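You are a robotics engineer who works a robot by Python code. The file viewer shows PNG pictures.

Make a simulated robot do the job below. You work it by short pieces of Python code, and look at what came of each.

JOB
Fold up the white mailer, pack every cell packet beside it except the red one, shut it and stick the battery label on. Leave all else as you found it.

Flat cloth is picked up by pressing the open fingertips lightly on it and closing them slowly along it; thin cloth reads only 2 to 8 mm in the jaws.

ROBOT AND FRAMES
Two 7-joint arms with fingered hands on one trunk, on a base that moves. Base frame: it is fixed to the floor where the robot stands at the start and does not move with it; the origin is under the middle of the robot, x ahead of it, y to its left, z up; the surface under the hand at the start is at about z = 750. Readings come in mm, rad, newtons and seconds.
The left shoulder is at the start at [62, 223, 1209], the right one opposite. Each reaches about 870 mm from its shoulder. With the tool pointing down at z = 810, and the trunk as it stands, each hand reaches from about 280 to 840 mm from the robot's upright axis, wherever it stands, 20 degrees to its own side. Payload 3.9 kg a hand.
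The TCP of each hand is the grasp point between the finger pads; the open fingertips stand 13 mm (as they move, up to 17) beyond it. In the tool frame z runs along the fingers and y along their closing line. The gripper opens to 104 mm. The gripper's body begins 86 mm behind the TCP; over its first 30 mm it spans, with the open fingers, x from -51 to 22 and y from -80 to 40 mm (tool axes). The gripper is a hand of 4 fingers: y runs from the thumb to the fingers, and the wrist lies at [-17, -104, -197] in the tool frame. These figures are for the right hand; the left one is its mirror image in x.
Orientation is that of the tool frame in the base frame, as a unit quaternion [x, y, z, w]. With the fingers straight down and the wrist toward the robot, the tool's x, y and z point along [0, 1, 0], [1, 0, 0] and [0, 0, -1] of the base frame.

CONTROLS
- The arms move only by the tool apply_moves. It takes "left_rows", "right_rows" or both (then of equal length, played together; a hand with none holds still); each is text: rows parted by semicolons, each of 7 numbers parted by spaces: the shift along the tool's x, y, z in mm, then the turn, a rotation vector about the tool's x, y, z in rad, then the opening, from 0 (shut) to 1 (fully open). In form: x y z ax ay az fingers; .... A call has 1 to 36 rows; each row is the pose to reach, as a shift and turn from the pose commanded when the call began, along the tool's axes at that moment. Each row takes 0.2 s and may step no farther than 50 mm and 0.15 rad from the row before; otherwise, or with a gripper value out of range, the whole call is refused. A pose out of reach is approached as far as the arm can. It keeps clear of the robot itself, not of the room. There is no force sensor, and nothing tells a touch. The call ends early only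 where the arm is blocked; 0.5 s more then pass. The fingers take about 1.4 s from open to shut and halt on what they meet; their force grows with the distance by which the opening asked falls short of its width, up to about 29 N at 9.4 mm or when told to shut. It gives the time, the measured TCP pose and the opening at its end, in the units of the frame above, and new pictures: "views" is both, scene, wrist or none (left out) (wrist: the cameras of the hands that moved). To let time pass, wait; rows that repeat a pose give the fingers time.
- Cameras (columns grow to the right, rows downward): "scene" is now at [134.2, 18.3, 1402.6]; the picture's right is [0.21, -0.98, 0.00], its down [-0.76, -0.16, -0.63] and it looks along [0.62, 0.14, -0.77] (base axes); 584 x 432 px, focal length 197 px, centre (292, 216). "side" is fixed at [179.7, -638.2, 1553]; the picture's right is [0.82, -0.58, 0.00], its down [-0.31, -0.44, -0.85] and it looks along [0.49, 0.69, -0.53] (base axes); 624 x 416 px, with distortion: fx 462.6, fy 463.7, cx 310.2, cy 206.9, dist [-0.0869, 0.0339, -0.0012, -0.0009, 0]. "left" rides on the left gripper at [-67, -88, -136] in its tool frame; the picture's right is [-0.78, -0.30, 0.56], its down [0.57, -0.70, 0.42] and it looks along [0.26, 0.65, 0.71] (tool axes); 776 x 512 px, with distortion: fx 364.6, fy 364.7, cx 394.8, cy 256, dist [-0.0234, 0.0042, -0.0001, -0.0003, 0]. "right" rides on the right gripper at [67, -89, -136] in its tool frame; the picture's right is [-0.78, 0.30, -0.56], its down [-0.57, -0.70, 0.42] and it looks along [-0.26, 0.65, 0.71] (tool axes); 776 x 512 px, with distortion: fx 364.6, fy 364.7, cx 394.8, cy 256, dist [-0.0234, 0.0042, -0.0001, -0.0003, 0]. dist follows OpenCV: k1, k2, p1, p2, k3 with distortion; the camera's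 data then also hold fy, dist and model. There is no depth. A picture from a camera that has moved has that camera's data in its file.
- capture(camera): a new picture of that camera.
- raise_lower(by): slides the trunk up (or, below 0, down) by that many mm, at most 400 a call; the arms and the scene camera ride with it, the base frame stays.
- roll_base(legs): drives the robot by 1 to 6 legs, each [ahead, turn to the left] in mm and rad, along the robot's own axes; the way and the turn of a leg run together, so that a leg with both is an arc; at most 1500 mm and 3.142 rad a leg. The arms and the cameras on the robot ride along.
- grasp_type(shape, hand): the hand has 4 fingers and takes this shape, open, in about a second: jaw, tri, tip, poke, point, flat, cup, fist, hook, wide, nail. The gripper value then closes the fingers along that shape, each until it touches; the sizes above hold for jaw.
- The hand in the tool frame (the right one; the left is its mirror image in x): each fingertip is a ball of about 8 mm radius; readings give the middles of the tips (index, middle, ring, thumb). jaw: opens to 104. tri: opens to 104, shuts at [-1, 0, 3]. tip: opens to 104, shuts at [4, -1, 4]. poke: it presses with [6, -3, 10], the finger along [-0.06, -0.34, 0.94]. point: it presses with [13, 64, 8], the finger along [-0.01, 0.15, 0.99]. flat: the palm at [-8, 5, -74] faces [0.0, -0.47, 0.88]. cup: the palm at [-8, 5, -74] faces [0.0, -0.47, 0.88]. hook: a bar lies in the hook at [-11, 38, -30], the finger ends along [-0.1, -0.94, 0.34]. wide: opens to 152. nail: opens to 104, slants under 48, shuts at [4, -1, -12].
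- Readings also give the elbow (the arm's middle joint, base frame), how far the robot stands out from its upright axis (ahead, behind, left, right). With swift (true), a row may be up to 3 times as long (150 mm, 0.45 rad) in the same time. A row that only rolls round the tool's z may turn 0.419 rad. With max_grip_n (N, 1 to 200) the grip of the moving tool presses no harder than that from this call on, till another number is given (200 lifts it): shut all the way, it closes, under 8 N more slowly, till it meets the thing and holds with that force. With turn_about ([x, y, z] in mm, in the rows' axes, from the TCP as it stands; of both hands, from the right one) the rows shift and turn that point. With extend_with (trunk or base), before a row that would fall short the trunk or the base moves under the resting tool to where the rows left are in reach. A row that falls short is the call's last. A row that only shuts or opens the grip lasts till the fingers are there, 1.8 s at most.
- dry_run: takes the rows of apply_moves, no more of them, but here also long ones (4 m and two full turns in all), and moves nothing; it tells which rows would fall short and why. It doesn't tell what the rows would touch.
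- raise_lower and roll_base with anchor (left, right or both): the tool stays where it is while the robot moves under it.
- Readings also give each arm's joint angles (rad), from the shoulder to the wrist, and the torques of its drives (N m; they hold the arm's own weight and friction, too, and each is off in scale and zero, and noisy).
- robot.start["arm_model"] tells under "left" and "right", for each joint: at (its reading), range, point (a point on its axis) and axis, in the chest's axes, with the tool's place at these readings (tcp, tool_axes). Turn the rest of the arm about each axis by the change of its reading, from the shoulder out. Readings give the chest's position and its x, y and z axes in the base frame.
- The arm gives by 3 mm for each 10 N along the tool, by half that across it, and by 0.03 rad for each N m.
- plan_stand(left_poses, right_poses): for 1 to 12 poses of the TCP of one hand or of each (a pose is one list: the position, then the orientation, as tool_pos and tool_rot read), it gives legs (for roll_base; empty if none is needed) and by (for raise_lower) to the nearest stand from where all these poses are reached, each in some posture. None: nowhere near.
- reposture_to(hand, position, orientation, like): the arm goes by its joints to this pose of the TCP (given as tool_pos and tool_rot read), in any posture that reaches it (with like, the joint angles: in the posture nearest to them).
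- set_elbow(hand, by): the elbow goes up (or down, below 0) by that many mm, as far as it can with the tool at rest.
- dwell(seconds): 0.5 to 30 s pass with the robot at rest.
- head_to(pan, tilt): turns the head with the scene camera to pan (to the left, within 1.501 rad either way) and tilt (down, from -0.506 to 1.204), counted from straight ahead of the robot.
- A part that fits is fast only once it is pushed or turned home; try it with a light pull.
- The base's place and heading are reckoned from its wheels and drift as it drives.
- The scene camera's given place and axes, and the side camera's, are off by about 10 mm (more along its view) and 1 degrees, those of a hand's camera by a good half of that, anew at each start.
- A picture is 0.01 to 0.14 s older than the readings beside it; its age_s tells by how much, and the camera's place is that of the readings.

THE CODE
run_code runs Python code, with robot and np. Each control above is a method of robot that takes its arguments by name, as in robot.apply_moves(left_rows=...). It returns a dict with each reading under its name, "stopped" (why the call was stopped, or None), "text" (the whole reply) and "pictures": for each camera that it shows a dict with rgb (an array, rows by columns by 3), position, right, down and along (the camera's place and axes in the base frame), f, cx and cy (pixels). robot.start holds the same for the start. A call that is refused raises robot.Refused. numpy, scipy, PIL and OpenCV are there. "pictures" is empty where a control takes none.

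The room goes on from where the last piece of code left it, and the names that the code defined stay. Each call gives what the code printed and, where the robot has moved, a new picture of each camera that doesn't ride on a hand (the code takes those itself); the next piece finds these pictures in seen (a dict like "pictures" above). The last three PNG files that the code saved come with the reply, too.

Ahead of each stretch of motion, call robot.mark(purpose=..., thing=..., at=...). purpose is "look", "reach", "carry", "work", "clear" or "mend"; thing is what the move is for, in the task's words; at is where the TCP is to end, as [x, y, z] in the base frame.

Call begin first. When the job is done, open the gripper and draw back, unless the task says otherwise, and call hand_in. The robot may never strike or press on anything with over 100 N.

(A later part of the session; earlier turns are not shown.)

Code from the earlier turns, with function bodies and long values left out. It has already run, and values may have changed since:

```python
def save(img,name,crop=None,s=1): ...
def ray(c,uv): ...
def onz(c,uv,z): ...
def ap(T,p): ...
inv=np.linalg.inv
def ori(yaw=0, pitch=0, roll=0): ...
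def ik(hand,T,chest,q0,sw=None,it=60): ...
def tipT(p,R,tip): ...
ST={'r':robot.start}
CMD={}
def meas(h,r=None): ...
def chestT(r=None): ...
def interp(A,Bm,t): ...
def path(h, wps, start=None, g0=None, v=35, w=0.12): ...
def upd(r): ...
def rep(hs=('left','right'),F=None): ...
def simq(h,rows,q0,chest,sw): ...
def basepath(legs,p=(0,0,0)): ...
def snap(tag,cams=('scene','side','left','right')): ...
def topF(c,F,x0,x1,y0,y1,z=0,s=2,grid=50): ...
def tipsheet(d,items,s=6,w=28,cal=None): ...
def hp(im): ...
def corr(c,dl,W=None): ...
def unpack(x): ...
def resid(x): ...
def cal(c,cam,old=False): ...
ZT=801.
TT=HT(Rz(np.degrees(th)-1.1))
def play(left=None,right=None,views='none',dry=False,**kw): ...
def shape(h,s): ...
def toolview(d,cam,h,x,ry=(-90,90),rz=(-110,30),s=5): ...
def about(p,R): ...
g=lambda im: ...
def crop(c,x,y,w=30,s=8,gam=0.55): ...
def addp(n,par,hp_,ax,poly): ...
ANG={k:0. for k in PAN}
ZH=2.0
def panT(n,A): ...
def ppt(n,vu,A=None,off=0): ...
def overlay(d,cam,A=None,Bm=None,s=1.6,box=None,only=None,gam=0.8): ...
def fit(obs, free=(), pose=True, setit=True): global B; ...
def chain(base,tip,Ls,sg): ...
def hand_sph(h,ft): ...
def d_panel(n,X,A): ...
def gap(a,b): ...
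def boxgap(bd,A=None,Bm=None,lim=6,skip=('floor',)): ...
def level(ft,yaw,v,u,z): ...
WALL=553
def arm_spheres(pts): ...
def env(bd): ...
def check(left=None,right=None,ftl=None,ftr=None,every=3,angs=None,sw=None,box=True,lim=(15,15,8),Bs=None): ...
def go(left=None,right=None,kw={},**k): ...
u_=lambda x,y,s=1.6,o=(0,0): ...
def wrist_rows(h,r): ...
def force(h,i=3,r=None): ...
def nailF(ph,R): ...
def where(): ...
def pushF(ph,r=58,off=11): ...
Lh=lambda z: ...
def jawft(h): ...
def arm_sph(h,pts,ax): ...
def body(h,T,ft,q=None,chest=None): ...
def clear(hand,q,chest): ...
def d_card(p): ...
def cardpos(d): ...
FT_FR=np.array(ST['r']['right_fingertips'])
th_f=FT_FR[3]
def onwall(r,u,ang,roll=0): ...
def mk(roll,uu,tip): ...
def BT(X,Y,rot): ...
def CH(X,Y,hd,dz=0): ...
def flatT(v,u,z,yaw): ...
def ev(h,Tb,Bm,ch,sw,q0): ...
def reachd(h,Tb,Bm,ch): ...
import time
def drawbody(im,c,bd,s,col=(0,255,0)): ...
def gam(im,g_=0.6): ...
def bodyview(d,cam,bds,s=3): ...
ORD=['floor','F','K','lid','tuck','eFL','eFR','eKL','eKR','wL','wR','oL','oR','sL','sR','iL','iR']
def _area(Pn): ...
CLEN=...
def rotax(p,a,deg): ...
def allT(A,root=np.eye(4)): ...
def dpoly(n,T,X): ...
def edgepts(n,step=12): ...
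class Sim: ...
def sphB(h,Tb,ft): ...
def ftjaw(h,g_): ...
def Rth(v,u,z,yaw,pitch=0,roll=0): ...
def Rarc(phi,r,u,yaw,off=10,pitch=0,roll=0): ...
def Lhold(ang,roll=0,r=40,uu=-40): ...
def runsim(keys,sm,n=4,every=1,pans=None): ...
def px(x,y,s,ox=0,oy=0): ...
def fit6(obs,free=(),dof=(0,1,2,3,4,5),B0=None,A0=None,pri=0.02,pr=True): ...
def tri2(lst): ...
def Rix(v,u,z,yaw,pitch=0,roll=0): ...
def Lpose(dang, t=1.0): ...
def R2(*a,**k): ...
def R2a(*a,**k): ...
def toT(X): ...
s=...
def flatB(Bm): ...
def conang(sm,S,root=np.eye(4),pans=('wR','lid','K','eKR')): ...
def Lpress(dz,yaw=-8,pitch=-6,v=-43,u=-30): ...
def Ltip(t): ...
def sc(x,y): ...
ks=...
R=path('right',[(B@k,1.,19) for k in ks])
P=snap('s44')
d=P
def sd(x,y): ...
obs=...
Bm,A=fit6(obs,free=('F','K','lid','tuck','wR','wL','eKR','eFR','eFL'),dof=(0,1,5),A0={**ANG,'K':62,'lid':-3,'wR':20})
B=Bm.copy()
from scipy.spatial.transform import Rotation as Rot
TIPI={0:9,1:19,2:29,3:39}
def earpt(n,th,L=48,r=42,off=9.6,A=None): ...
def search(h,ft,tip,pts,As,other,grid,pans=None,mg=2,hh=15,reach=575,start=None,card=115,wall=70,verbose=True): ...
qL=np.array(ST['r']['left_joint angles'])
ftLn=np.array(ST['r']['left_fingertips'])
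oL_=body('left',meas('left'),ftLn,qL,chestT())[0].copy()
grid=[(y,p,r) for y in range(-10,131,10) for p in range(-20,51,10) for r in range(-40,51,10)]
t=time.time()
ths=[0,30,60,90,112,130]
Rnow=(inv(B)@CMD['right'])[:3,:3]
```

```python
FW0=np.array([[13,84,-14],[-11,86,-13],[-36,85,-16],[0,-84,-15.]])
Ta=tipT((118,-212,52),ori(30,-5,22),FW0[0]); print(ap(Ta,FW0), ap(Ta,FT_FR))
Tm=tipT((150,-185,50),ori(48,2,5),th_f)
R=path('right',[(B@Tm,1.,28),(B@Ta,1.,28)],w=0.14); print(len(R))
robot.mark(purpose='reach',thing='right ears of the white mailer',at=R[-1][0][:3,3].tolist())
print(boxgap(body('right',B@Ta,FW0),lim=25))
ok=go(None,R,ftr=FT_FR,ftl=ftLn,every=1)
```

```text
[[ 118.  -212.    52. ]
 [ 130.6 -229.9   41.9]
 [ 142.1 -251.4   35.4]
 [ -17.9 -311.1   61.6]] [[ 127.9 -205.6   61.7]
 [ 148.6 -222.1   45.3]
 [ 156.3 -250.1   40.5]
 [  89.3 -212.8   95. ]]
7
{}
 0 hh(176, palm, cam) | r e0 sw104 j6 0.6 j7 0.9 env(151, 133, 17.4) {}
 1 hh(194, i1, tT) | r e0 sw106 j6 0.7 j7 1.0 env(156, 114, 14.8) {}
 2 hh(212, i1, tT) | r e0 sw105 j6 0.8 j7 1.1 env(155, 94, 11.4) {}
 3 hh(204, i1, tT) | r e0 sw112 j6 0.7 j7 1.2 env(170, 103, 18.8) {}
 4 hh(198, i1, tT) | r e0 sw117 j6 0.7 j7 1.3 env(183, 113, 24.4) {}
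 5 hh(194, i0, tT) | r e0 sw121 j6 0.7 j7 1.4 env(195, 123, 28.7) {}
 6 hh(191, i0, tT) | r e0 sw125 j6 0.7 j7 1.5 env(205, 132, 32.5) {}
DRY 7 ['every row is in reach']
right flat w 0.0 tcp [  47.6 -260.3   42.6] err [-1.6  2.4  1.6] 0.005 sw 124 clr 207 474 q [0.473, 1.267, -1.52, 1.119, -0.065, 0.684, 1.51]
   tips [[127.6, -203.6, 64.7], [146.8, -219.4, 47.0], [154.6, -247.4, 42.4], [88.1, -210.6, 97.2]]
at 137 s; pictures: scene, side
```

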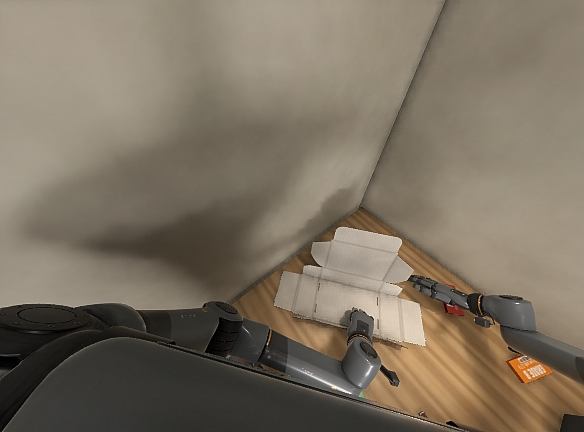

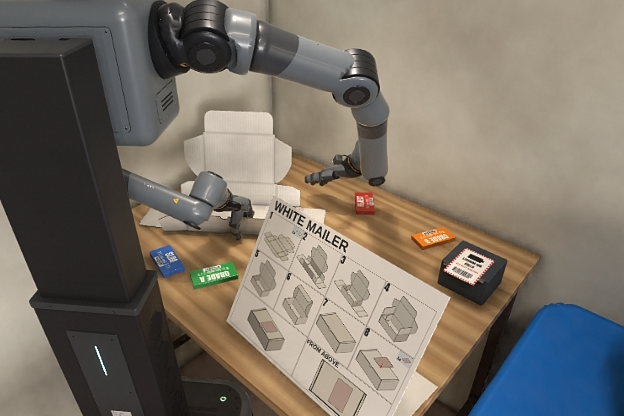

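```python
shape('right','wide'); rep(('right',)); FW=np.array(ST['r']['right_fingertips']); print(FW)
P=snap('s45'); qR=np.array(ST['r']['right_joint angles']); bR=body('right',meas('right'),FW,qR,chestT())
save(bodyview(P,'right',[bR],1.4),'b.png'); save(bodyview(P,'side',[bR],5)[600:1300,1200:2200],'a.png'); save(bodyview(P,'scene',[bR],5)[1200:1900,1700:2700],'c.png')
```

```text
right wide [[14.6, 83.3, -14.2], [-10.8, 87.0, -12.6], [-37.0, 84.5, -16.5], [10.6, -76.3, -7.5]] 143.7
right wide w 143.7 tcp [  47.3 -260.7   42.7] err [-1.9  2.   1.7] 0.005 sw 124 clr 206 474 q [0.473, 1.267, -1.52, 1.117, -0.065, 0.686, 1.508]
   tips [[114.6, -208.9, 54.6], [129.2, -226.9, 43.4], [140.3, -250.4, 37.5], [-20.2, -294.6, 59.7]]
[[ 14.6  83.3 -14.2]
 [-10.8  87.  -12.6]
 [-37.   84.5 -16.5]
 [ 10.6 -76.3  -7.5]]
at 138 s; pictures: scene, side, b.png, a.png, c.png
```

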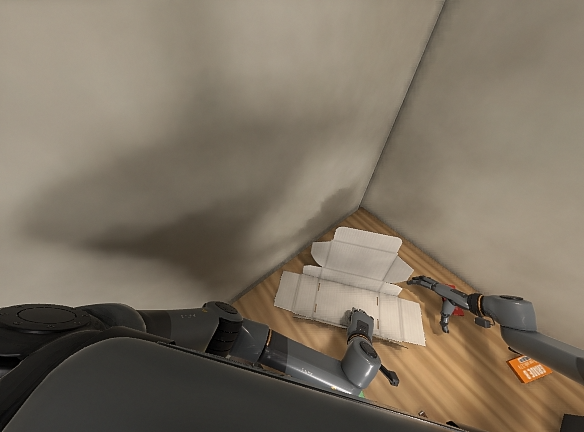

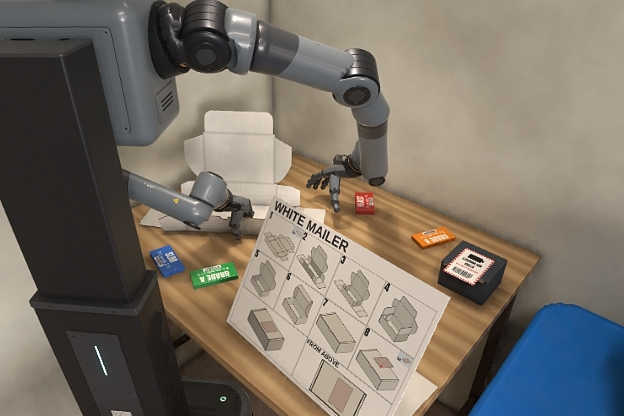

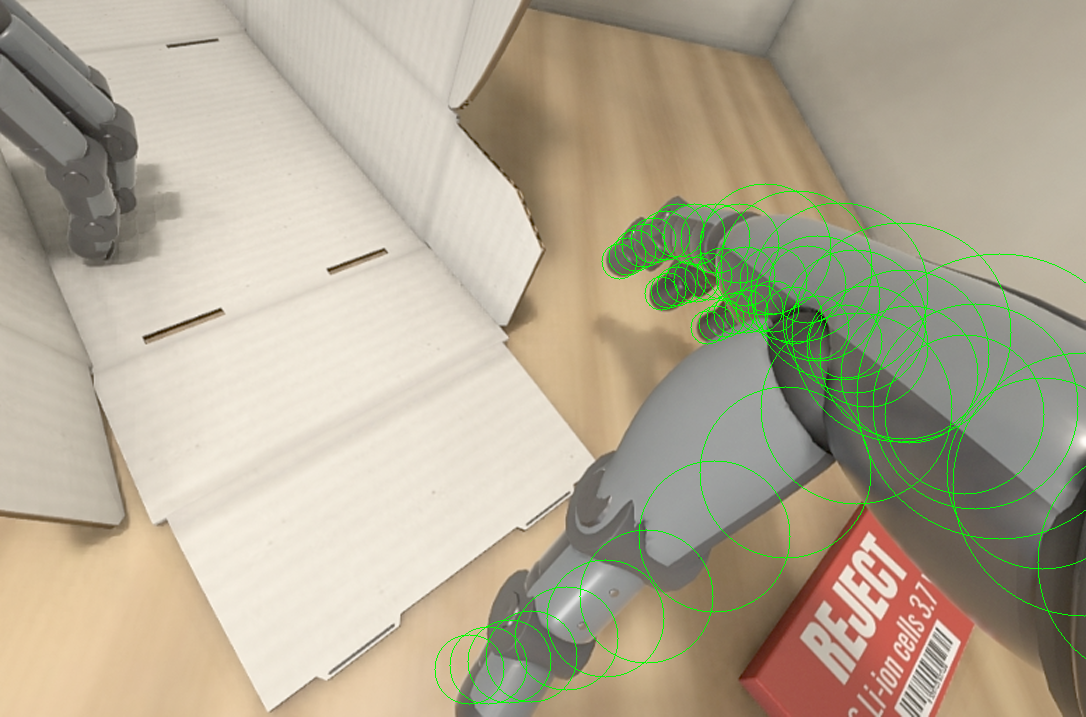

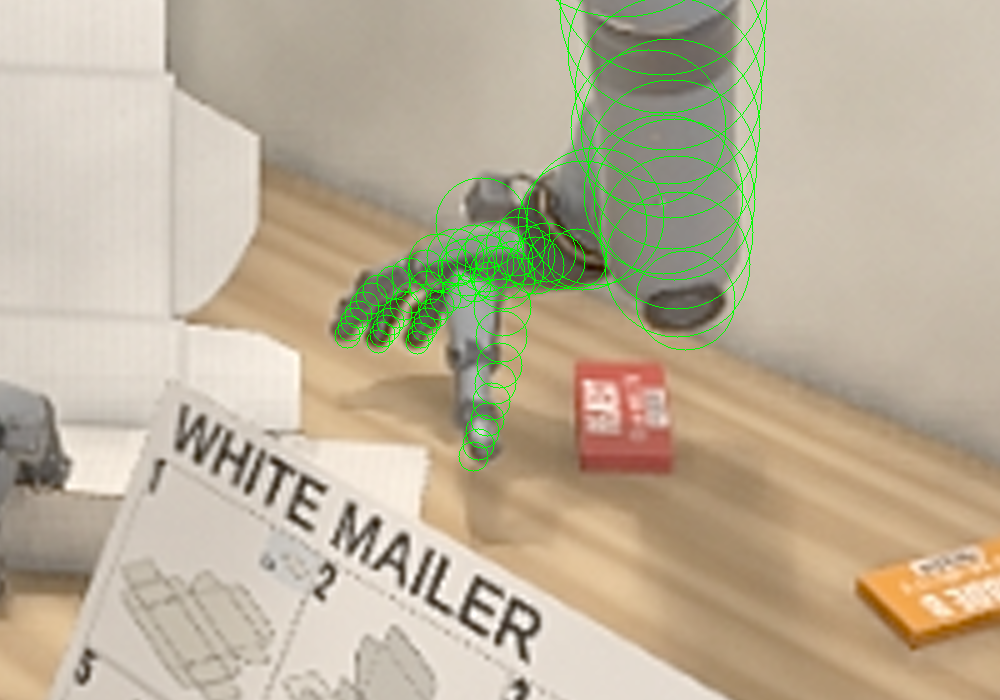

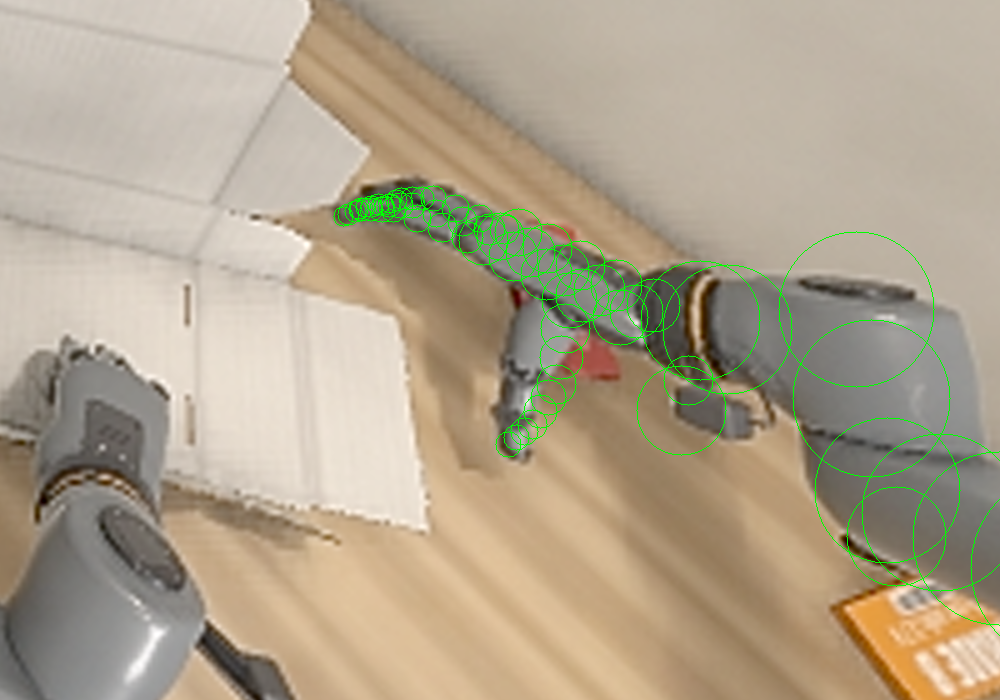

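```python
def tri3(lst,F):
    Am=np.zeros((3,3)); b=np.zeros(3); rs=[]
    for d,cam,uv in lst:
        c=cal(d[cam],cam); p=c['position']; n=np.array(ray(c,np.array([uv]))).reshape(-1)[:3]; n=n/np.linalg.norm(n); M=np.eye(3)-np.outer(n,n); Am+=M; b+=M@p; rs.append((M,p))
    X=np.linalg.solve(Am,b); return ap(inv(F),X[None])[0].round(1),[round(float(np.linalg.norm(M@(X-p))),1) for M,p in rs]
d=P; F=meas('right')
print('MCP',tri3([(d,'right',px(630,530,1.4)),(d,'side',px(472,355,5,1200,600)),(d,'scene',px(520,378,5,1700,1200))],F))
print('IP',tri3([(d,'right',px(540,630,1.4)),(d,'side',px(478,412,5,1200,600)),(d,'scene',px(512,420,5,1700,1200))],F))
print('tip',tri3([(d,'right',px(490,700,1.4)),(d,'side',px(484,447,5,1200,600)),(d,'scene',px(517,450,5,1700,1200))],F))
print('base',tri3([(d,'right',px(770,400,1.4)),(d,'side',px(473,285,5,1200,600)),(d,'scene',px(545,320,5,1700,1200))],F))
print('iPIP',tri3([(d,'right',px(682,222,1.4)),(d,'side',px(370,285,5,1200,600)),(d,'scene',px(400,195,5,1700,1200))],F))
s,lab=hand_sph('right',FW); print(np.c_[s][[0,3,6,9,30,33,36,39]]); print(lab)
s,lab=hand_sph('right',ftjaw('right',0)); print(np.c_[s][[0,3,6,9,30,33,36,39]])
s,lab=hand_sph('right',ftjaw('right',1)); print(np.c_[s][[0,3,6,9,30,33,36,39]])
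```

```text
Traceback (most recent call last):
  File "code121", line 7, in <module>
    print('MCP',tri3([(d,'right',px(630,530,1.4)),(d,'side',px(472,355,5,1200,600)),(d,'scene',px(520,378,5,1700,1200))],F))
                ~~~~^^^^^^^^^^^^^^^^^^^^^^^^^^^^^^^^^^^^^^^^^^^^^^^^^^^^^^^^^^^^^^^^^^^^^^^^^^^^^^^^^^^^^^^^^^^^^^^^^^^^^^^
  File "code121", line 4, in tri3
    c=cal(d[cam],cam); p=c['position']; n=np.array(ray(c,np.array([uv]))).reshape(-1)[:3]; n=n/np.linalg.norm(n); M=np.eye(3)-np.outer(n,n); Am+=M; b+=M@p; rs.append((M,p))
                                          ~~~~~~~~^^^^^^^^^^^^^^^^^^^^^^^
ValueError: setting an array element with a sequence. The requested array has an inhomogeneous shape after 1 dimensions. The detected shape was (2,) + inhomogeneous part.
at 138 s; pictures: none, as the robot has not moved
```

```python
def tri3(lst,F):
    Am=np.zeros((3,3)); b=np.zeros(3); rs=[]
    for d,cam,uv in lst:
        c=cal(d[cam],cam); p=c['position']; q=np.array(onz(c,np.array([uv]),ZT)).reshape(-1)[:3]; n=(q-p)/np.linalg.norm(q-p); M=np.eye(3)-np.outer(n,n); Am+=M; b+=M@p; rs.append((M,p))
    X=np.linalg.solve(Am,b); return ap(inv(F),X[None])[0].round(1),[round(float(np.linalg.norm(M@(X-p))),1) for M,p in rs]
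d=P; F=meas('right')
print('MCP',tri3([(d,'right',px(630,530,1.4)),(d,'side',px(472,355,5,1200,600)),(d,'scene',px(520,378,5,1700,1200))],F))
print('IP',tri3([(d,'right',px(540,630,1.4)),(d,'side',px(478,412,5,1200,600)),(d,'scene',px(512,420,5,1700,1200))],F))
print('tip',tri3([(d,'right',px(490,700,1.4)),(d,'side',px(484,447,5,1200,600)),(d,'scene',px(517,450,5,1700,1200))],F))
print('base',tri3([(d,'right',px(770,400,1.4)),(d,'side',px(473,285,5,1200,600)),(d,'scene',px(545,320,5,1700,1200))],F))
print('iPIP',tri3([(d,'right',px(682,222,1.4)),(d,'side',px(370,285,5,1200,600)),(d,'scene',px(400,195,5,1700,1200))],F))
s,lab=hand_sph('right',FW); print(np.c_[s][[0,3,6,9,30,33,36,39]]); print(lab)
s,lab=hand_sph('right',ftjaw('right',0)); print(np.c_[s][[0,3,6,9,30,33,36,39]])
s,lab=hand_sph('right',ftjaw('right',1)); print(np.c_[s][[0,3,6,9,30,33,36,39]])
```

```text
MCP (array([ 13.1, -48.5, -53.3]), [4.7, 3.3, 6.6])
IP (array([  9.5, -65.9, -26.4]), [3.3, 3.3, 5.5])
tip (array([  8. , -80.5, -12.9]), [2.5, 2.3, 3.8])
base (array([ 14.3, -30. , -89.5]), [3.8, 2.6, 3.2])
iPIP (array([ 13. ,  73.4, -54. ]), [2.3, 4.6, 6.3])
[[ 12.   30.  -80.   11. ]
 [ 13.4  68.2 -50.4  10. ]
 [ 14.1  80.  -29.7   9. ]
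 [ 14.6  83.3 -14.2   8. ]
 [ -5.  -25.  -97.   18. ]
 [  2.8 -59.9 -57.1  13. ]
 [  7.4 -72.4 -28.7  10. ]
 [ 10.6 -76.3  -7.5   8.5]]
['i0', 'i0', 'i0', 'i1', 'i1', 'i1', 'i2', 'i2', 'i2', 'iT', 'm0', 'm0', 'm0', 'm1', 'm1', 'm1', 'm2', 'm2', 'm2', 'mT', 'r0', 'r0', 'r0', 'r1', 'r1', 'r1', 'r2', 'r2', 'r2', 'rT', 't0', 't0', 't0', 't1', 't1', 't1', 't2', 't2', 't2', 'tT', 'palm', 'palm', 'palm', 'palm', 'palm', 'palm', 'palm', 'palm', 'palm', 'palm', 'palm', 'palm', 'palm', 'palm', 'palm', 'flange', 'cam', 'cam']
[[ 12.   30.  -80.   11. ]
 [  9.3  24.3 -32.   10. ]
 [  7.9  16.1  -9.7   9. ]
 [  7.    8.    4.    8. ]
 [ -5.  -25.  -97.   18. ]
 [ -2.5 -30.6 -44.3  13. ]
 [ -1.  -21.4 -14.7  10. ]
 [  0.   -9.    3.    8.5]]
[[ 12.   30.  -80.   11. ]
 [ 12.   47.6 -35.   10. ]
 [ 12.   54.8 -12.3   9. ]
 [ 12.   59.    3.    8. ]
 [ -5.  -25.  -97.   18. ]
 [ -2.5 -50.4 -50.5  13. ]
 [ -1.  -58.4 -20.5  10. ]
 [  0.  -60.    1.    8.5]]
at 138 s; pictures: none, as the robot has not moved
```

```python
_hs_old=globals().get('_hs_old',hand_sph)
def hand_sph(h,ft):
    ft=np.array(ft,float).copy()
    if h=='left': ft[:,0]*=-1
    s,lab=_hs_old('right',ft); s=np.array(s,float)
    for k,(b,l1,l2) in enumerate([((12,30,-80),50,41),((-11,31,-84),54,44),((-34,30,-80),50,41)]):
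        b=np.array(b,float); t=ft[k]; D=np.linalg.norm(t-b); e=(t-b)/D; nn=np.cross(e,[1.,0,0]); nn/=np.linalg.norm(nn)
        al=min(l1,(l1*l1-l2*l2+D*D)/(2*D)) if D<l1+l2 else D*l1/(l1+l2); la=np.sqrt(max(0,l1*l1-al*al)) if D<l1+l2 else 0
        pip=b+e*al+nn*la; dip=pip+(t-pip)*0.58+nn*1.5
        s[10*k:10*k+10,:3]=[b+(pip-b)*i/3 for i in range(3)]+[pip+(dip-pip)*i/3 for i in range(3)]+[dip+(t-dip)*i/3 for i in range(4)]
    b=np.array([6,-22,-92.]); t=ft[3]; fr=np.array([0,.15,.3,.45,.56,.67,.78,.86,.93,1]); D=np.linalg.norm(t-b); e=(t-b)/D; nn=-np.cross(e,[1.,0,0]); nn/=np.linalg.norm(nn)
    s[30:40,:3]=b+fr[:,None]*(t-b)+np.sin(np.pi*fr)[:,None]*nn*np.clip((100-D)*1.5,0,6); s[30:40,3]=np.interp(fr,[0,.45,.78,1],[17,13,10,8.5])
    if h=='left': s[:,0]*=-1
    return s,lab
FWo=np.array([[14.6,83.3,-14.2],[-10.8,87,-12.6],[-37,84.5,-16.5],[4,-83,-13.]])
def ftwide(h,g_):
    sh=np.array([[7,8,4],[-11,8,4],[-30,8,0],[0,-9,3.]]); jo=np.array([[12,59,3],[-11,60,4],[-35,60,0],[0,-60,1.]]); gs=[0,0.684,1]
    f=np.array([[np.polyval(np.polyfit(gs,[sh[i,j],jo[i,j],FWo[i,j]],2),g_) if j==2 else np.interp(g_,gs,[sh[i,j],jo[i,j],FWo[i,j]]) for j in range(3)] for i in range(4)])
    f[:,2]=np.minimum(f[:,2],6)
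    if h=='left': f[:,0]*=-1
    return f
def simrun(sm,h,keys,ftf,other=None,pans=None,root=np.eye(4),extra=None,sub=3,show=True):
    rows=[]
    for a,b in zip(keys[:-1],keys[1:]):
        for i in range(1,b[2]+1):
            for t in np.arange(1,sub+1)/sub:
                f=(i-1+t)/b[2]; T=interp(a[0],b[0],f); g_=a[1]+(b[1]-a[1])*f; S=sphB(h,T,ftf(h,g_)); n0=len(S)
                if other is not None: S=np.vstack([S,other])
                sm.step(S,root,pans=pans)
            rows.append((B@T,g_))
            if show: print(len(rows),f'g{g_:.2f}','ix',S[9,:3].round(),'th',S[39,:3].round(),f'low{(S[:n0,2]-S[:n0,3]).min():.0f}',sm.txt(),extra(sm,S) if extra else '')
    return rows
def Wix(p,yaw,pitch,roll,g_=1,h='right'): return tipT(p,ori(yaw,pitch,roll),ftwide(h,g_)[0])
def Wc(u,z,g_,yaw=0,pitch=0,roll=20,v=0,h='right'):
    f=ftwide(h,g_); return tipT((v,u,z),ori(yaw,pitch,roll),(f[0]+f[3])/2)
print([earpt('eKR',t)[0].round() for t in (0,30,55,90,130)],[earpt('eFR',t)[0].round() for t in (-7,30,55,90,128)])
SLn=sphB('left',inv(B)@meas('left'),ftLn)
keys=[(inv(B)@CMD['right'],1,0),(Wix((104,-168,44),28,-5,22),1,2),(Wix((72,-163,46),24,-3,20),1,2),(Wix((46,-150,48),17,-2,18),1,2),(Wix((44,-150,48),-2,0,18),1,3),
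 (Wc(-157,47,0.90,-3,0,18,v=-9),0.90,2),(Wc(-150,48,0.62,-3,0,18,v=-1),0.62,2),(Wc(-126,52,0.42,-4,0,18,v=-1),0.42,2),(Wc(-103,52,0.42,-4,0,18,v=-1),0.42,2),(Wc(-88,50,0.5,-4,0,18,v=-1),0.5,2)]
sm=Sim(ANG,{'F':72,'K':82,'lid':5,'wR':29,'eFR':-7,'tuck':2},['F','K','lid','wR','eKR','eFR'])
rows=simrun(sm,'right',keys,ftwide,other=SLn[:30],pans=['K','lid','wR','eKR','eFR','F'],extra=lambda sm,S:'gapF %.0f'%(dpoly('eFR',allT(sm.A)['eFR'],S[30:40,:3])[0]-S[30:40,3]).min())
```

```text
[array([  96., -164.,   40.]), array([  71., -162.,   47.]), array([  54., -151.,   51.]), array([  40., -125.,   55.]), array([ 45., -92.,  54.])] [array([-104., -162.,   37.]), array([ -74., -162.,   47.]), array([ -57., -151.,   53.]), array([ -44., -125.,   57.]), array([-48., -94.,  56.])]
1 g1.00 ix [ 110. -190.   48.] th [ -27. -283.   57.] low23 F=71 K=77 lid=2 wR=29 eKR=-0 eFR=-7 |  gapF 112
2 g1.00 ix [ 104. -168.   44.] th [ -35. -259.   52.] low19 F=71 K=77 lid=2 wR=29 eKR=-0 eFR=-7 |  gapF 88
3 g1.00 ix [  88. -165.   45.] th [ -55. -250.   51.] low21 F=71 K=81 lid=4 wR=29 eKR=6 eFR=-7 | eKR<6@(136,-172,-10) 0.1N gapF 70
4 g1.00 ix [  72. -163.   46.] th [ -75. -242.   49.] low22 F=71 K=87 lid=6 wR=29 eKR=18 eFR=-7 | eKR<9@(119,-162,-9) 0.2N gapF 53
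5 g1.00 ix [  59. -156.   47.] th [ -92. -226.   49.] low24 F=71 K=94 lid=9 wR=29 eKR=30 eFR=-7 | eKR<9@(122,-157,-9) 0.3N gapF 32
6 g1.00 ix [  46. -150.   48.] th [-110. -210.   49.] low26 F=71 K=94 lid=9 wR=29 eKR=50 eFR=-7 | eKR<9@(123,-158,-9) 0.4N gapF 16
7 g1.00 ix [  46. -150.   48.] th [-115. -191.   47.] low26 F=71 K=94 lid=9 wR=29 eKR=49 eFR=-7 | eKR<9@(123,-158,-9) 0.4N gapF 2
8 g1.00 ix [  46. -150.   48.] th [-119. -173.   45.] low26 F=73 K=94 lid=9 wR=29 eKR=50 eFR=-2 | eKR<9@(123,-158,-9) 0.4N; eFR<36@(-142,-177,-9) 0.1N gapF 1
9 g1.00 ix [  44. -150.   48.] th [-123. -154.   44.] low26 F=76 K=94 lid=9 wR=29 eKR=51 eFR=3 | eKR<9@(123,-159,-9) 0.4N; eFR<34@(-153,-165,-5) 0.3N gapF 1
10 g0.95 ix [  55. -153.   48.] th [-104. -156.   44.] low27 F=81 K=92 lid=8 wR=29 eKR=39 eFR=15 | eKR<9@(122,-156,-9) 0.3N; eFR<34@(-152,-168,-5) 0.5N gapF 1
11 g0.90 ix [  67. -156.   49.] th [ -85. -158.   45.] low28 F=81 K=88 lid=7 wR=29 eKR=28 eFR=32 | eKR<6@(139,-162,-10) 0.1N; eFR<35@(-144,-169,-11) 0.3N gapF 1
12 g0.76 ix [  60. -151.   48.] th [ -70. -156.   45.] low28 F=82 K=91 lid=8 wR=29 eKR=36 eFR=41 | eKR<9@(121,-153,-9) 0.3N; eFR<35@(-144,-171,-10) 0.4N gapF 1
13 g0.62 ix [  54. -147.   49.] th [ -56. -153.   47.] low29 F=78 K=92 lid=7 wR=29 eKR=46 eFR=53 | wR<0@(210,-181,-0) 0.0N; eKR<9@(123,-152,-9) 0.4N; eFR<36@(-134,-173,-11) 0.3N gapF 1
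14 g0.52 ix [  47. -135.   51.] th [ -48. -140.   48.] low30 F=76 K=88 lid=6 wR=29 eKR=71 eFR=69 | wR<2@(180,-162,+8) 0.0N; eKR<9@(123,-151,-9) 0.6N; eFR<39@(-114,-159,-10) 0.5N gapF 1
15 g0.42 ix [  39. -124.   54.] th [ -41. -128.   50.] low32 F=72 K=77 lid=3 wR=29 eKR=91 eFR=87 | eKR<9@(118,-162,-9) 0.6N; eFR<39@(-111,-164,-10) 0.5N gapF 1
16 g0.42 ix [  39. -113.   54.] th [ -41. -116.   50.] low32 F=70 K=71 lid=1 wR=29 eKR=104 eFR=100 | eKR<9@(113,-166,-9) 0.6N; eFR<39@(-109,-164,-10) 0.6N gapF 1
17 g0.42 ix [  39. -101.   54.] th [ -41. -105.   50.] low32 F=67 K=68 lid=-1 wR=29 eKR=115 eFR=112 | eKR<9@(109,-170,-9) 0.6N; eFR<39@(-107,-166,-10) 0.6N gapF 1
18 g0.46 ix [ 42. -94.  52.] th [-44. -97.  49.] low32 F=66 K=65 lid=-2 wR=29 eKR=122 eFR=121 | eKR<9@(107,-171,-9) 0.6N; eFR<39@(-106,-166,-10) 0.6N gapF 1
19 g0.50 ix [ 45. -86.  51.] th [-47. -90.  49.] low31 F=56 K=63 lid=-2 wR=29 eKR=130 eFR=127 | eKR<9@(106,-172,-9) 0.6N; eFR<39@(-98,-171,-9) 3.5N gapF 1
at 138 s; pictures: none, as the robot has not moved
```

```python
def ex(sm,S):
    Ts=allT(sm.A); return 'gapF %.0f gapW %.0f'%((dpoly('eFR',Ts['eFR'],S[30:40,:3])[0]-S[30:40,3]-1.25).min(),(dpoly('wR',Ts['wR'],S[:59,:3])[0]-S[:59,3]-1.25).min())
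keys=[(inv(B)@CMD['right'],1,0),(Wix((104,-168,44),28,-5,24),1,2),(Wix((70,-164,44),26,-4,26),1,2),(Wix((44,-152,44),22,-4,26),1,2),(Wix((33,-136,44),17,-5,26),1,1),(Wix((33,-134,44),8,-6,26),1,2),
 (Wix((36,-133,47),9,-4,25,.78),.78,2),(Wix((38,-130,50),12,0,24,.56),.56,2),(Wix((39,-122,53),2,0,22,.42),.42,2),(Wix((40,-102,52),-4,0,20,.42),.42,2),(Wix((45,-88,50),-3,0,20,.5),.5,2)]
for ke in (1,1.8):
    for n in ('eKR','eFR'): CLEN[n]=66*ke
    sm=Sim(ANG,{'F':72,'K':81,'lid':5,'wR':29,'eFR':-7,'tuck':2},['F','K','lid','wR','eKR','eFR'])
    rows=simrun(sm,'right',keys,ftwide,other=SLn[:30],pans=['K','lid','wR','eKR','eFR','F'],extra=ex)
for n in ('eKR','eFR'): CLEN[n]=66
print(check(None,rows,ftr=ftwide('right',.7),ftl=ftLn,box=False,every=2)); print(play(None,rows,dry=True)['text'][:100])
```

```text
1 g1.00 ix [ 110. -190.   48.] th [ -27. -283.   57.] low22 F=71 K=75 lid=2 wR=29 eKR=-0 eFR=-7 |  gapF 111 gapW 61
2 g1.00 ix [ 104. -168.   44.] th [ -35. -259.   52.] low17 F=71 K=74 lid=2 wR=29 eKR=-0 eFR=-7 |  gapF 87 gapW 44
3 g1.00 ix [  87. -166.   44.] th [ -54. -254.   50.] low16 F=71 K=79 lid=3 wR=29 eKR=8 eFR=-7 | eKR<6@(135,-173,-10) 0.1N gapF 72 gapW 40
4 g1.00 ix [  70. -164.   44.] th [ -73. -249.   49.] low15 F=71 K=85 lid=6 wR=29 eKR=21 eFR=-7 | eKR<9@(117,-164,-9) 0.2N gapF 59 gapW 37
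5 g1.00 ix [  57. -158.   44.] th [ -89. -238.   49.] low15 F=71 K=90 lid=7 wR=29 eKR=35 eFR=-7 | eKR<9@(117,-161,-9) 0.3N gapF 44 gapW 30
6 g1.00 ix [  44. -152.   44.] th [-105. -227.   49.] low15 F=71 K=88 lid=6 wR=29 eKR=53 eFR=-7 | eKR<9@(116,-164,-9) 0.4N gapF 32 gapW 27
7 g1.00 ix [  33. -136.   44.] th [-121. -199.   51.] low15 F=71 K=80 lid=4 wR=29 eKR=77 eFR=-7 | eKR<9@(109,-168,-9) 0.4N gapF 10 gapW 38
8 g1.00 ix [  33. -135.   44.] th [-125. -186.   53.] low15 F=71 K=79 lid=3 wR=29 eKR=78 eFR=-7 | eKR<9@(109,-168,-9) 0.5N gapF 7 gapW 39
9 g1.00 ix [  33. -134.   44.] th [-129. -173.   54.] low15 F=71 K=79 lid=3 wR=29 eKR=79 eFR=-7 | eKR<9@(109,-168,-9) 0.5N gapF 6 gapW 40
10 g0.89 ix [  34. -133.   45.] th [-111. -171.   52.] low18 F=75 K=79 lid=3 wR=29 eKR=80 eFR=3 | eKR<9@(110,-167,-9) 0.5N; eFR<36@(-145,-175,-6) 0.2N gapF -0 gapW 35
11 g0.78 ix [  36. -133.   47.] th [ -93. -169.   52.] low21 F=79 K=79 lid=3 wR=29 eKR=80 eFR=16 | eKR<9@(112,-165,-9) 0.5N; eFR<36@(-143,-174,-9) 0.3N gapF -0 gapW 30
12 g0.67 ix [  37. -131.   48.] th [ -76. -165.   48.] low23 F=80 K=79 lid=3 wR=29 eKR=82 eFR=32 | eKR<9@(113,-164,-9) 0.5N; eFR<36@(-138,-174,-11) 0.3N gapF -0 gapW 28
13 g0.56 ix [  38. -130.   50.] th [ -58. -162.   47.] low26 F=78 K=78 lid=3 wR=29 eKR=83 eFR=46 | eKR<9@(115,-163,-9) 0.5N; eFR<36@(-134,-179,-11) 0.3N gapF -0 gapW 24
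14 g0.49 ix [  39. -126.   51.] th [ -49. -147.   48.] low27 F=77 K=76 lid=2 wR=29 eKR=88 eFR=61 | eKR<9@(115,-163,-9) 0.5N; eFR<36@(-133,-174,-11) 0.3N gapF -0 gapW 23
15 g0.42 ix [  39. -122.   53.] th [ -40. -134.   49.] low29 F=73 K=74 lid=1 wR=29 eKR=93 eFR=79 | eKR<9@(114,-164,-9) 0.5N; eFR<39@(-111,-165,-10) 0.5N gapF -0 gapW 25
16 g0.42 ix [  40. -112.   52.] th [ -40. -120.   49.] low29 F=70 K=69 lid=-0 wR=29 eKR=104 eFR=96 | eKR<9@(110,-166,-9) 0.6N; eFR<39@(-108,-164,-10) 0.6N gapF -0 gapW 30
17 g0.42 ix [  40. -102.   52.] th [ -40. -106.   49.] low29 F=68 K=66 lid=-1 wR=29 eKR=114 eFR=112 | eKR<9@(107,-169,-9) 0.6N; eFR<39@(-105,-166,-10) 0.6N gapF -0 gapW 34
18 g0.46 ix [ 43. -95.  51.] th [ -44. -100.   48.] low29 F=66 K=64 lid=-2 wR=29 eKR=121 eFR=119 | eKR<9@(105,-170,-9) 0.6N; eFR<39@(-104,-165,-10) 0.6N gapF -0 gapW 37
19 g0.50 ix [ 45. -88.  50.] th [-47. -93.  47.] low28 F=64 K=62 lid=-2 wR=29 eKR=128 eFR=127 | eKR<9@(104,-171,-9) 0.6N; eFR<39@(-103,-165,-9) 1.0N gapF -0 gapW 39
1 g1.00 ix [ 110. -190.   48.] th [ -27. -283.   57.] low22 F=71 K=75 lid=2 wR=29 eKR=-0 eFR=-7 |  gapF 111 gapW 61
2 g1.00 ix [ 104. -168.   44.] th [ -35. -259.   52.] low17 F=71 K=74 lid=2 wR=29 eKR=-0 eFR=-7 |  gapF 87 gapW 44
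3 g1.00 ix [  87. -166.   44.] th [ -54. -254.   50.] low16 F=71 K=81 lid=4 wR=29 eKR=6 eFR=-7 | eKR<6@(135,-173,-10) 0.1N gapF 72 gapW 41
4 g1.00 ix [  70. -164.   44.] th [ -73. -249.   49.] low15 F=71 K=91 lid=8 wR=29 eKR=17 eFR=-7 | eKR<9@(118,-163,-9) 0.3N gapF 59 gapW 39
5 g1.00 ix [  57. -158.   44.] th [ -89. -238.   49.] low15 F=71 K=96 lid=9 wR=29 eKR=30 eFR=-7 | eKR<9@(119,-159,-9) 0.6N gapF 44 gapW 31
6 g1.00 ix [  44. -152.   44.] th [-105. -227.   49.] low15 F=71 K=94 lid=9 wR=29 eKR=49 eFR=-7 | eKR<9@(120,-161,-9) 0.7N gapF 32 gapW 23
7 g1.00 ix [  33. -136.   44.] th [-121. -199.   51.] low15 F=71 K=86 lid=6 wR=29 eKR=76 eFR=-7 | eKR<9@(114,-165,-9) 0.9N gapF 10 gapW 27
8 g1.00 ix [  33. -135.   44.] th [-125. -186.   53.] low15 F=71 K=85 lid=5 wR=29 eKR=77 eFR=-7 | eKR<9@(113,-165,-9) 0.9N gapF 7 gapW 30
9 g1.00 ix [  33. -134.   44.] th [-129. -173.   54.] low15 F=71 K=84 lid=5 wR=29 eKR=79 eFR=-7 | eKR<9@(112,-165,-9) 0.9N gapF 6 gapW 32
10 g0.89 ix [  34. -133.   45.] th [-111. -171.   52.] low18 F=76 K=83 lid=5 wR=29 eKR=79 eFR=1 | eKR<9@(114,-164,-9) 0.9N; eFR<36@(-145,-176,-6) 0.2N gapF -0 gapW 28
11 g0.78 ix [  36. -133.   47.] th [ -93. -169.   52.] low21 F=83 K=84 lid=5 wR=29 eKR=79 eFR=12 | eKR<9@(116,-162,-9) 0.9N; eFR<36@(-143,-173,-9) 0.4N gapF -0 gapW 21
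12 g0.67 ix [  37. -131.   48.] th [ -76. -165.   48.] low23 F=86 K=83 lid=5 wR=29 eKR=82 eFR=25 | eKR<9@(116,-162,-9) 1.0N; eFR<36@(-140,-172,-11) 0.5N gapF -0 gapW 21
13 g0.56 ix [  38. -130.   50.] th [ -58. -162.   47.] low26 F=87 K=82 lid=4 wR=29 eKR=83 eFR=39 | eKR<9@(118,-161,-9) 1.0N; eFR<36@(-139,-174,-11) 0.5N gapF -0 gapW 18
14 g0.49 ix [  39. -126.   51.] th [ -49. -147.   48.] low27 F=86 K=77 lid=3 wR=29 eKR=88 eFR=56 | eKR<9@(116,-162,-9) 1.0N; eFR<36@(-139,-168,-11) 0.7N gapF -0 gapW 21
15 g0.42 ix [  39. -122.   53.] th [ -40. -134.   49.] low29 F=75 K=73 lid=1 wR=29 eKR=93 eFR=79 | eKR<9@(114,-165,-9) 1.0N; eFR<39@(-112,-164,-9) 0.9N gapF -0 gapW 26
16 g0.42 ix [  40. -112.   52.] th [ -40. -120.   49.] low29 F=70 K=66 lid=-1 wR=29 eKR=103 eFR=96 | eKR<9@(107,-168,-9) 1.0N; eFR<39@(-107,-164,-9) 1.0N gapF -0 gapW 35
17 g0.42 ix [  40. -102.   52.] th [ -40. -106.   49.] low29 F=65 K=62 lid=-2 wR=29 eKR=113 eFR=111 | eKR<9@(103,-171,-9) 1.0N; eFR<39@(-103,-167,-9) 1.1N gapF -0 gapW 40
18 g0.46 ix [ 43. -95.  51.] th [ -44. -100.   48.] low29 F=63 K=60 lid=-3 wR=29 eKR=120 eFR=118 | eKR<9@(101,-172,-9) 1.0N; eFR<39@(-102,-166,-9) 1.1N gapF -0 gapW 43
19 g0.50 ix [ 45. -88.  50.] th [-47. -93.  47.] low28 F=61 K=58 lid=-4 wR=29 eKR=127 eFR=126 | eKR<9@(100,-173,-9) 1.0N; eFR<39@(-101,-166,-9) 1.2N gapF -0 gapW 46
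 1 hh(148, i1, iT) | r e0 sw123 j6 0.6 j7 1.5 env(199, 169, 5.2) 
 3 hh(121, i1, iT) | r e0 sw125 j6 0.5 j7 1.4 env(177, 201, 3.4) 
 5 hh(95, i1, iT) | r e0 sw125 j6 0.4 j7 1.3 env(144, 242, 3.4) 
 7 hh(72, i1, iT) | r e0 sw119 j6 0.2 j7 1.3 env(99, 284, 3.9) 
 9 hh(74, cam, cam) | r e0 sw113 j6 0.1 j7 1.3 env(87, 281, 11.4) 
11 hh(83, cam, cam) | r e0 sw110 j6 0.1 j7 1.2 env(94, 267, 23.9) 
13 hh(76, i0, tT) | r e0 sw100 j6 -0.0 j7 1.2 env(75, 262, 31.7) 
15 hh(39, cam, arm) | r e0 sw83 j6 -0.3 j7 1.2 env(33, 271, 34.4) 
BAD 16 hh(21, cam, arm) | r e0 sw75 j6 -0.3 j7 1.2 env(13, 279, 34.7) 
BAD 17 hh(17, cam, arm) | r e0 sw74 j6 -0.4 j7 1.2 env(11, 283, 33.6) 
BAD 18 hh(13, cam, arm) | r e0 sw73 j6 -0.4 j7 1.2 env(8, 287, 32.5) 
False
DRY 19 ['every row is in reach']
every row is in reach
right fingertips at the last pose, as now bent (base frame): [[777.0, 393.0, 8
at 138 s; pictures: scene, side
```

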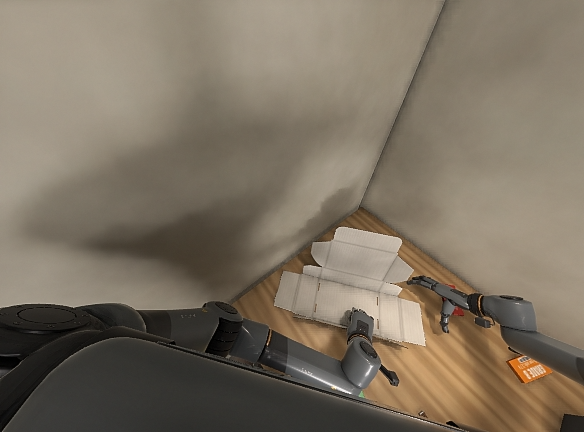

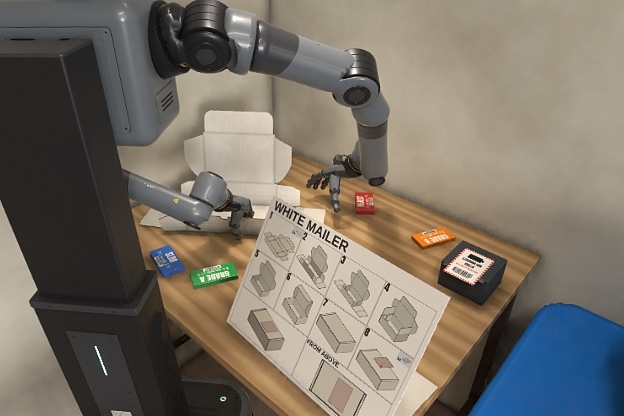

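```python
qR=np.array(ST['r']['right_joint angles']); ch=chestT(); bL=body('left',meas('left'),ftLn,qL,ch)
for o in [(-3,0,20),(-3,-10,20),(-3,-10,32),(5,-10,25),(5,-15,32),(10,-12,25),(15,-10,20),(0,-18,25)]:
    T=Wix((45,-88,46),*o,.5); s=f'{o} th{ap(T,ftwide("right",.5))[3].round()} ring{ap(T,ftwide("right",.5))[2].round()}'
    for sw in (75,95,115):
        q,e=ik('right',B@T,ch,qR,sw); b=body('right',B@T,ftwide('right',.5),q,ch); s+=f' | sw{sw} e{e:.0f} {gap(bL,b)} {env(b)[0]}'
    print(s)
```

```text
(-3, 0, 20) th[-47. -93.  43.] ring[  44. -130.   32.] | sw75 e89 (14, 'i1', 'tT') 51 | sw95 e0 (14, 'i1', 'tT') 65 | sw115 e0 (14, 'i1', 'tT') 113
(-3, -10, 20) th[-46. -99.  58.] ring[  44. -130.   32.] | sw75 e74 (19, 'i0', 'tT') 73 | sw95 e126 (19, 'i0', 'tT') 145 | sw115 e0 (19, 'i0', 'tT') 128
(-3, -10, 32) th[ -46. -101.   54.] ring[  44. -126.   23.] | sw75 e0 (21, 'i1', 'tT') 49 | sw95 e0 (21, 'i1', 'tT') 102 | sw115 e14 (21, 'i1', 'tT') 102
(5, -10, 25) th[ -43. -112.   56.] ring[  49. -128.   28.] | sw75 e0 (32, 'i1', 'tT') 65 | sw95 e0 (32, 'i1', 'tT') 130 | sw115 e2 (32, 'i1', 'tT') 135
(5, -15, 32) th[ -41. -118.   61.] ring[  49. -126.   23.] | sw75 e0 (37, 'i0', 'tT') 65 | sw95 e0 (37, 'i0', 'tT') 130 | sw115 e0 (37, 'i0', 'tT') 155
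(10, -12, 25) th[ -40. -121.   59.] ring[  53. -128.   28.] | sw75 e0 (41, 'i0', 'tT') 71 | sw95 e0 (41, 'i0', 'tT') 139 | sw115 e0 (41, 'i0', 'tT') 158
(15, -10, 20) th[ -38. -126.   58.] ring[  57. -128.   32.] | sw75 e0 (46, 'i1', 'tT') 74 | sw95 e0 (46, 'i1', 'tT') 145 | sw115 e0 (46, 'i1', 'tT') 168
(0, -18, 25) th[ -42. -110.   68.] ring[  46. -129.   28.] | sw75 e15 (30, 'i0', 'tT') 76 | sw95 e18 (30, 'i0', 'tT') 147 | sw115 e0 (30, 'i0', 'tT') 182
at 138 s; pictures: none, as the robot has not moved
```

```python
keys=keys[:6]+[(Wix((36,-133,44),9,-6,26,.78),.78,2),(Wix((38,-130,45),12,-7,26,.56),.56,2),(Wix((39,-122,47),3,-9,26,.42),.42,2),(Wix((40,-102,46),-3,-10,26,.42),.42,2),(Wix((45,-86,45),-5,-10,26,.5),.5,2)]
sm=Sim(ANG,{'F':72,'K':81,'lid':5,'wR':29,'eFR':-7,'tuck':2},['F','K','lid','wR','eKR','eFR'])
rows=simrun(sm,'right',keys,ftwide,other=SLn[:30],pans=['K','lid','wR','eKR','eFR','F'],extra=ex)
ok=check(None,rows,ftr=ftwide('right',.7),ftl=ftLn,box=False,every=2); print(ok)
if ok:
    robot.mark(purpose='work',thing='right ears of the white mailer: fold both in',at=rows[-1][0][:3,3].tolist())
    play(None,rows[:9]); rep(('right',)); print(ST['r']['right_fingertips'])
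    P=snap('s46'); A={**ANG,'K':80,'eKR':79}
    save(overlay(P,'left',A,s=1.5),'a.png'); save(overlay(P,'right',A,s=1.5),'b.png'); save(overlay(P,'scene',A,s=5)[900:1900,1200:2500],'c.png')
```

```text
1 g1.00 ix [ 110. -190.   48.] th [ -27. -283.   57.] low22 F=71 K=75 lid=2 wR=29 eKR=-0 eFR=-7 |  gapF 111 gapW 61
2 g1.00 ix [ 104. -168.   44.] th [ -35. -259.   52.] low17 F=71 K=74 lid=2 wR=29 eKR=-0 eFR=-7 |  gapF 87 gapW 44
3 g1.00 ix [  87. -166.   44.] th [ -54. -254.   50.] low16 F=71 K=79 lid=3 wR=29 eKR=8 eFR=-7 | eKR<6@(135,-173,-10) 0.1N gapF 72 gapW 40
4 g1.00 ix [  70. -164.   44.] th [ -73. -249.   49.] low15 F=71 K=85 lid=6 wR=29 eKR=21 eFR=-7 | eKR<9@(117,-164,-9) 0.2N gapF 59 gapW 37
5 g1.00 ix [  57. -158.   44.] th [ -89. -238.   49.] low15 F=71 K=90 lid=7 wR=29 eKR=35 eFR=-7 | eKR<9@(117,-161,-9) 0.3N gapF 44 gapW 30
6 g1.00 ix [  44. -152.   44.] th [-105. -227.   49.] low15 F=71 K=88 lid=6 wR=29 eKR=53 eFR=-7 | eKR<9@(116,-164,-9) 0.4N gapF 32 gapW 27
7 g1.00 ix [  33. -136.   44.] th [-121. -199.   51.] low15 F=71 K=80 lid=4 wR=29 eKR=77 eFR=-7 | eKR<9@(109,-168,-9) 0.4N gapF 10 gapW 38
8 g1.00 ix [  33. -135.   44.] th [-125. -186.   53.] low15 F=71 K=79 lid=3 wR=29 eKR=78 eFR=-7 | eKR<9@(109,-168,-9) 0.5N gapF 7 gapW 39
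9 g1.00 ix [  33. -134.   44.] th [-129. -173.   54.] low15 F=71 K=79 lid=3 wR=29 eKR=79 eFR=-7 | eKR<9@(109,-168,-9) 0.5N gapF 6 gapW 40
10 g0.89 ix [  34. -133.   43.] th [-110. -172.   53.] low16 F=75 K=79 lid=3 wR=29 eKR=80 eFR=3 | eKR<9@(108,-166,-9) 0.5N; eFR<36@(-145,-177,-5) 0.2N gapF -0 gapW 36
11 g0.78 ix [  36. -133.   44.] th [ -92. -171.   53.] low17 F=79 K=79 lid=3 wR=29 eKR=80 eFR=16 | eKR<9@(109,-165,-9) 0.5N; eFR<36@(-143,-176,-8) 0.3N gapF -0 gapW 31
12 g0.67 ix [  37. -131.   43.] th [ -74. -169.   52.] low18 F=80 K=78 lid=3 wR=29 eKR=82 eFR=31 | eKR<9@(108,-164,-9) 0.5N; eFR<36@(-140,-179,-9) 0.3N gapF -0 gapW 28
13 g0.56 ix [  38. -130.   45.] th [ -56. -166.   53.] low19 F=78 K=78 lid=3 wR=29 eKR=83 eFR=44 | eKR<9@(110,-163,-9) 0.5N; eFR<37@(-131,-181,-11) 0.3N gapF -0 gapW 22
14 g0.49 ix [  39. -126.   46.] th [ -48. -153.   53.] low19 F=78 K=76 lid=2 wR=29 eKR=88 eFR=57 | eKR<9@(109,-162,-9) 0.6N; eFR<36@(-137,-182,-10) 0.3N gapF -0 gapW 20
15 g0.42 ix [  39. -122.   47.] th [ -39. -141.   54.] low20 F=75 K=74 lid=2 wR=29 eKR=93 eFR=73 | eKR<9@(109,-163,-9) 0.6N; eFR<39@(-116,-170,-10) 0.4N gapF -0 gapW 20
16 g0.42 ix [  40. -112.   47.] th [ -39. -127.   54.] low20 F=72 K=70 lid=0 wR=29 eKR=105 eFR=88 | eKR<9@(105,-164,-9) 0.6N; eFR<39@(-114,-167,-10) 0.5N gapF -0 gapW 27
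17 g0.42 ix [  40. -102.   46.] th [ -39. -113.   54.] low19 F=69 K=67 lid=-1 wR=29 eKR=115 eFR=103 | eKR<9@(102,-166,-9) 0.6N; eFR<39@(-111,-167,-10) 0.6N gapF -0 gapW 30
18 g0.46 ix [ 43. -94.  45.] th [ -43. -104.   54.] low19 F=67 K=65 lid=-2 wR=29 eKR=124 eFR=113 | eKR<9@(101,-168,-9) 0.6N; eFR<39@(-111,-167,-10) 0.6N gapF -0 gapW 31
19 g0.50 ix [ 45. -86.  45.] th [-46. -95.  55.] low19 F=64 K=63 lid=-2 wR=29 eKR=132 eFR=123 | eKR<9@(100,-170,-9) 0.6N; eFR<39@(-111,-168,-10) 0.6N gapF -0 gapW 33
 1 hh(148, i1, iT) | r e0 sw123 j6 0.6 j7 1.5 env(199, 169, 5.2) 
 3 hh(121, i1, iT) | r e0 sw125 j6 0.5 j7 1.4 env(177, 201, 3.4) 
 5 hh(95, i1, iT) | r e0 sw125 j6 0.4 j7 1.3 env(144, 242, 3.4) 
 7 hh(72, i1, iT) | r e0 sw119 j6 0.2 j7 1.3 env(99, 284, 3.9) 
 9 hh(75, i1, iT) | r e0 sw115 j6 0.1 j7 1.3 env(94, 280, 9.6) 
11 hh(86, i1, iT) | r e0 sw118 j6 0.1 j7 1.3 env(120, 264, 18.2) 
13 hh(82, i0, tT) | r e0 sw116 j6 0.1 j7 1.4 env(125, 257, 21.6) 
15 hh(55, i0, tT) | r e0 sw107 j6 -0.1 j7 1.4 env(104, 265, 21.3) 
17 hh(31, i0, tT) | r e0 sw99 j6 -0.2 j7 1.5 env(83, 277, 20.4) 
18 hh(23, i0, tT) | r e0 sw96 j6 -0.2 j7 1.5 env(76, 283, 20.3) 
True
right wide w 151.8 tcp [ -49.1 -157.3   32.8] err [-0.1 -0.9  0.1] 0.004 sw 114 clr 82 482 q [-0.192, 1.309, -0.949, 1.763, 0.213, 0.084, 1.271]
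   tips [[31.4, -134.2, 43.6], [35.9, -156.7, 31.6], [40.9, -181.8, 23.5], [-128.4, -179.5, 53.0]]
[[15.4, 81.9, -13.3], [-10.5, 83.4, -12.6], [-37.0, 84.5, -16.5], [-1.2, -83.6, -14.3]]
at 140 s; pictures: scene, side, a.png, b.png, c.png
```

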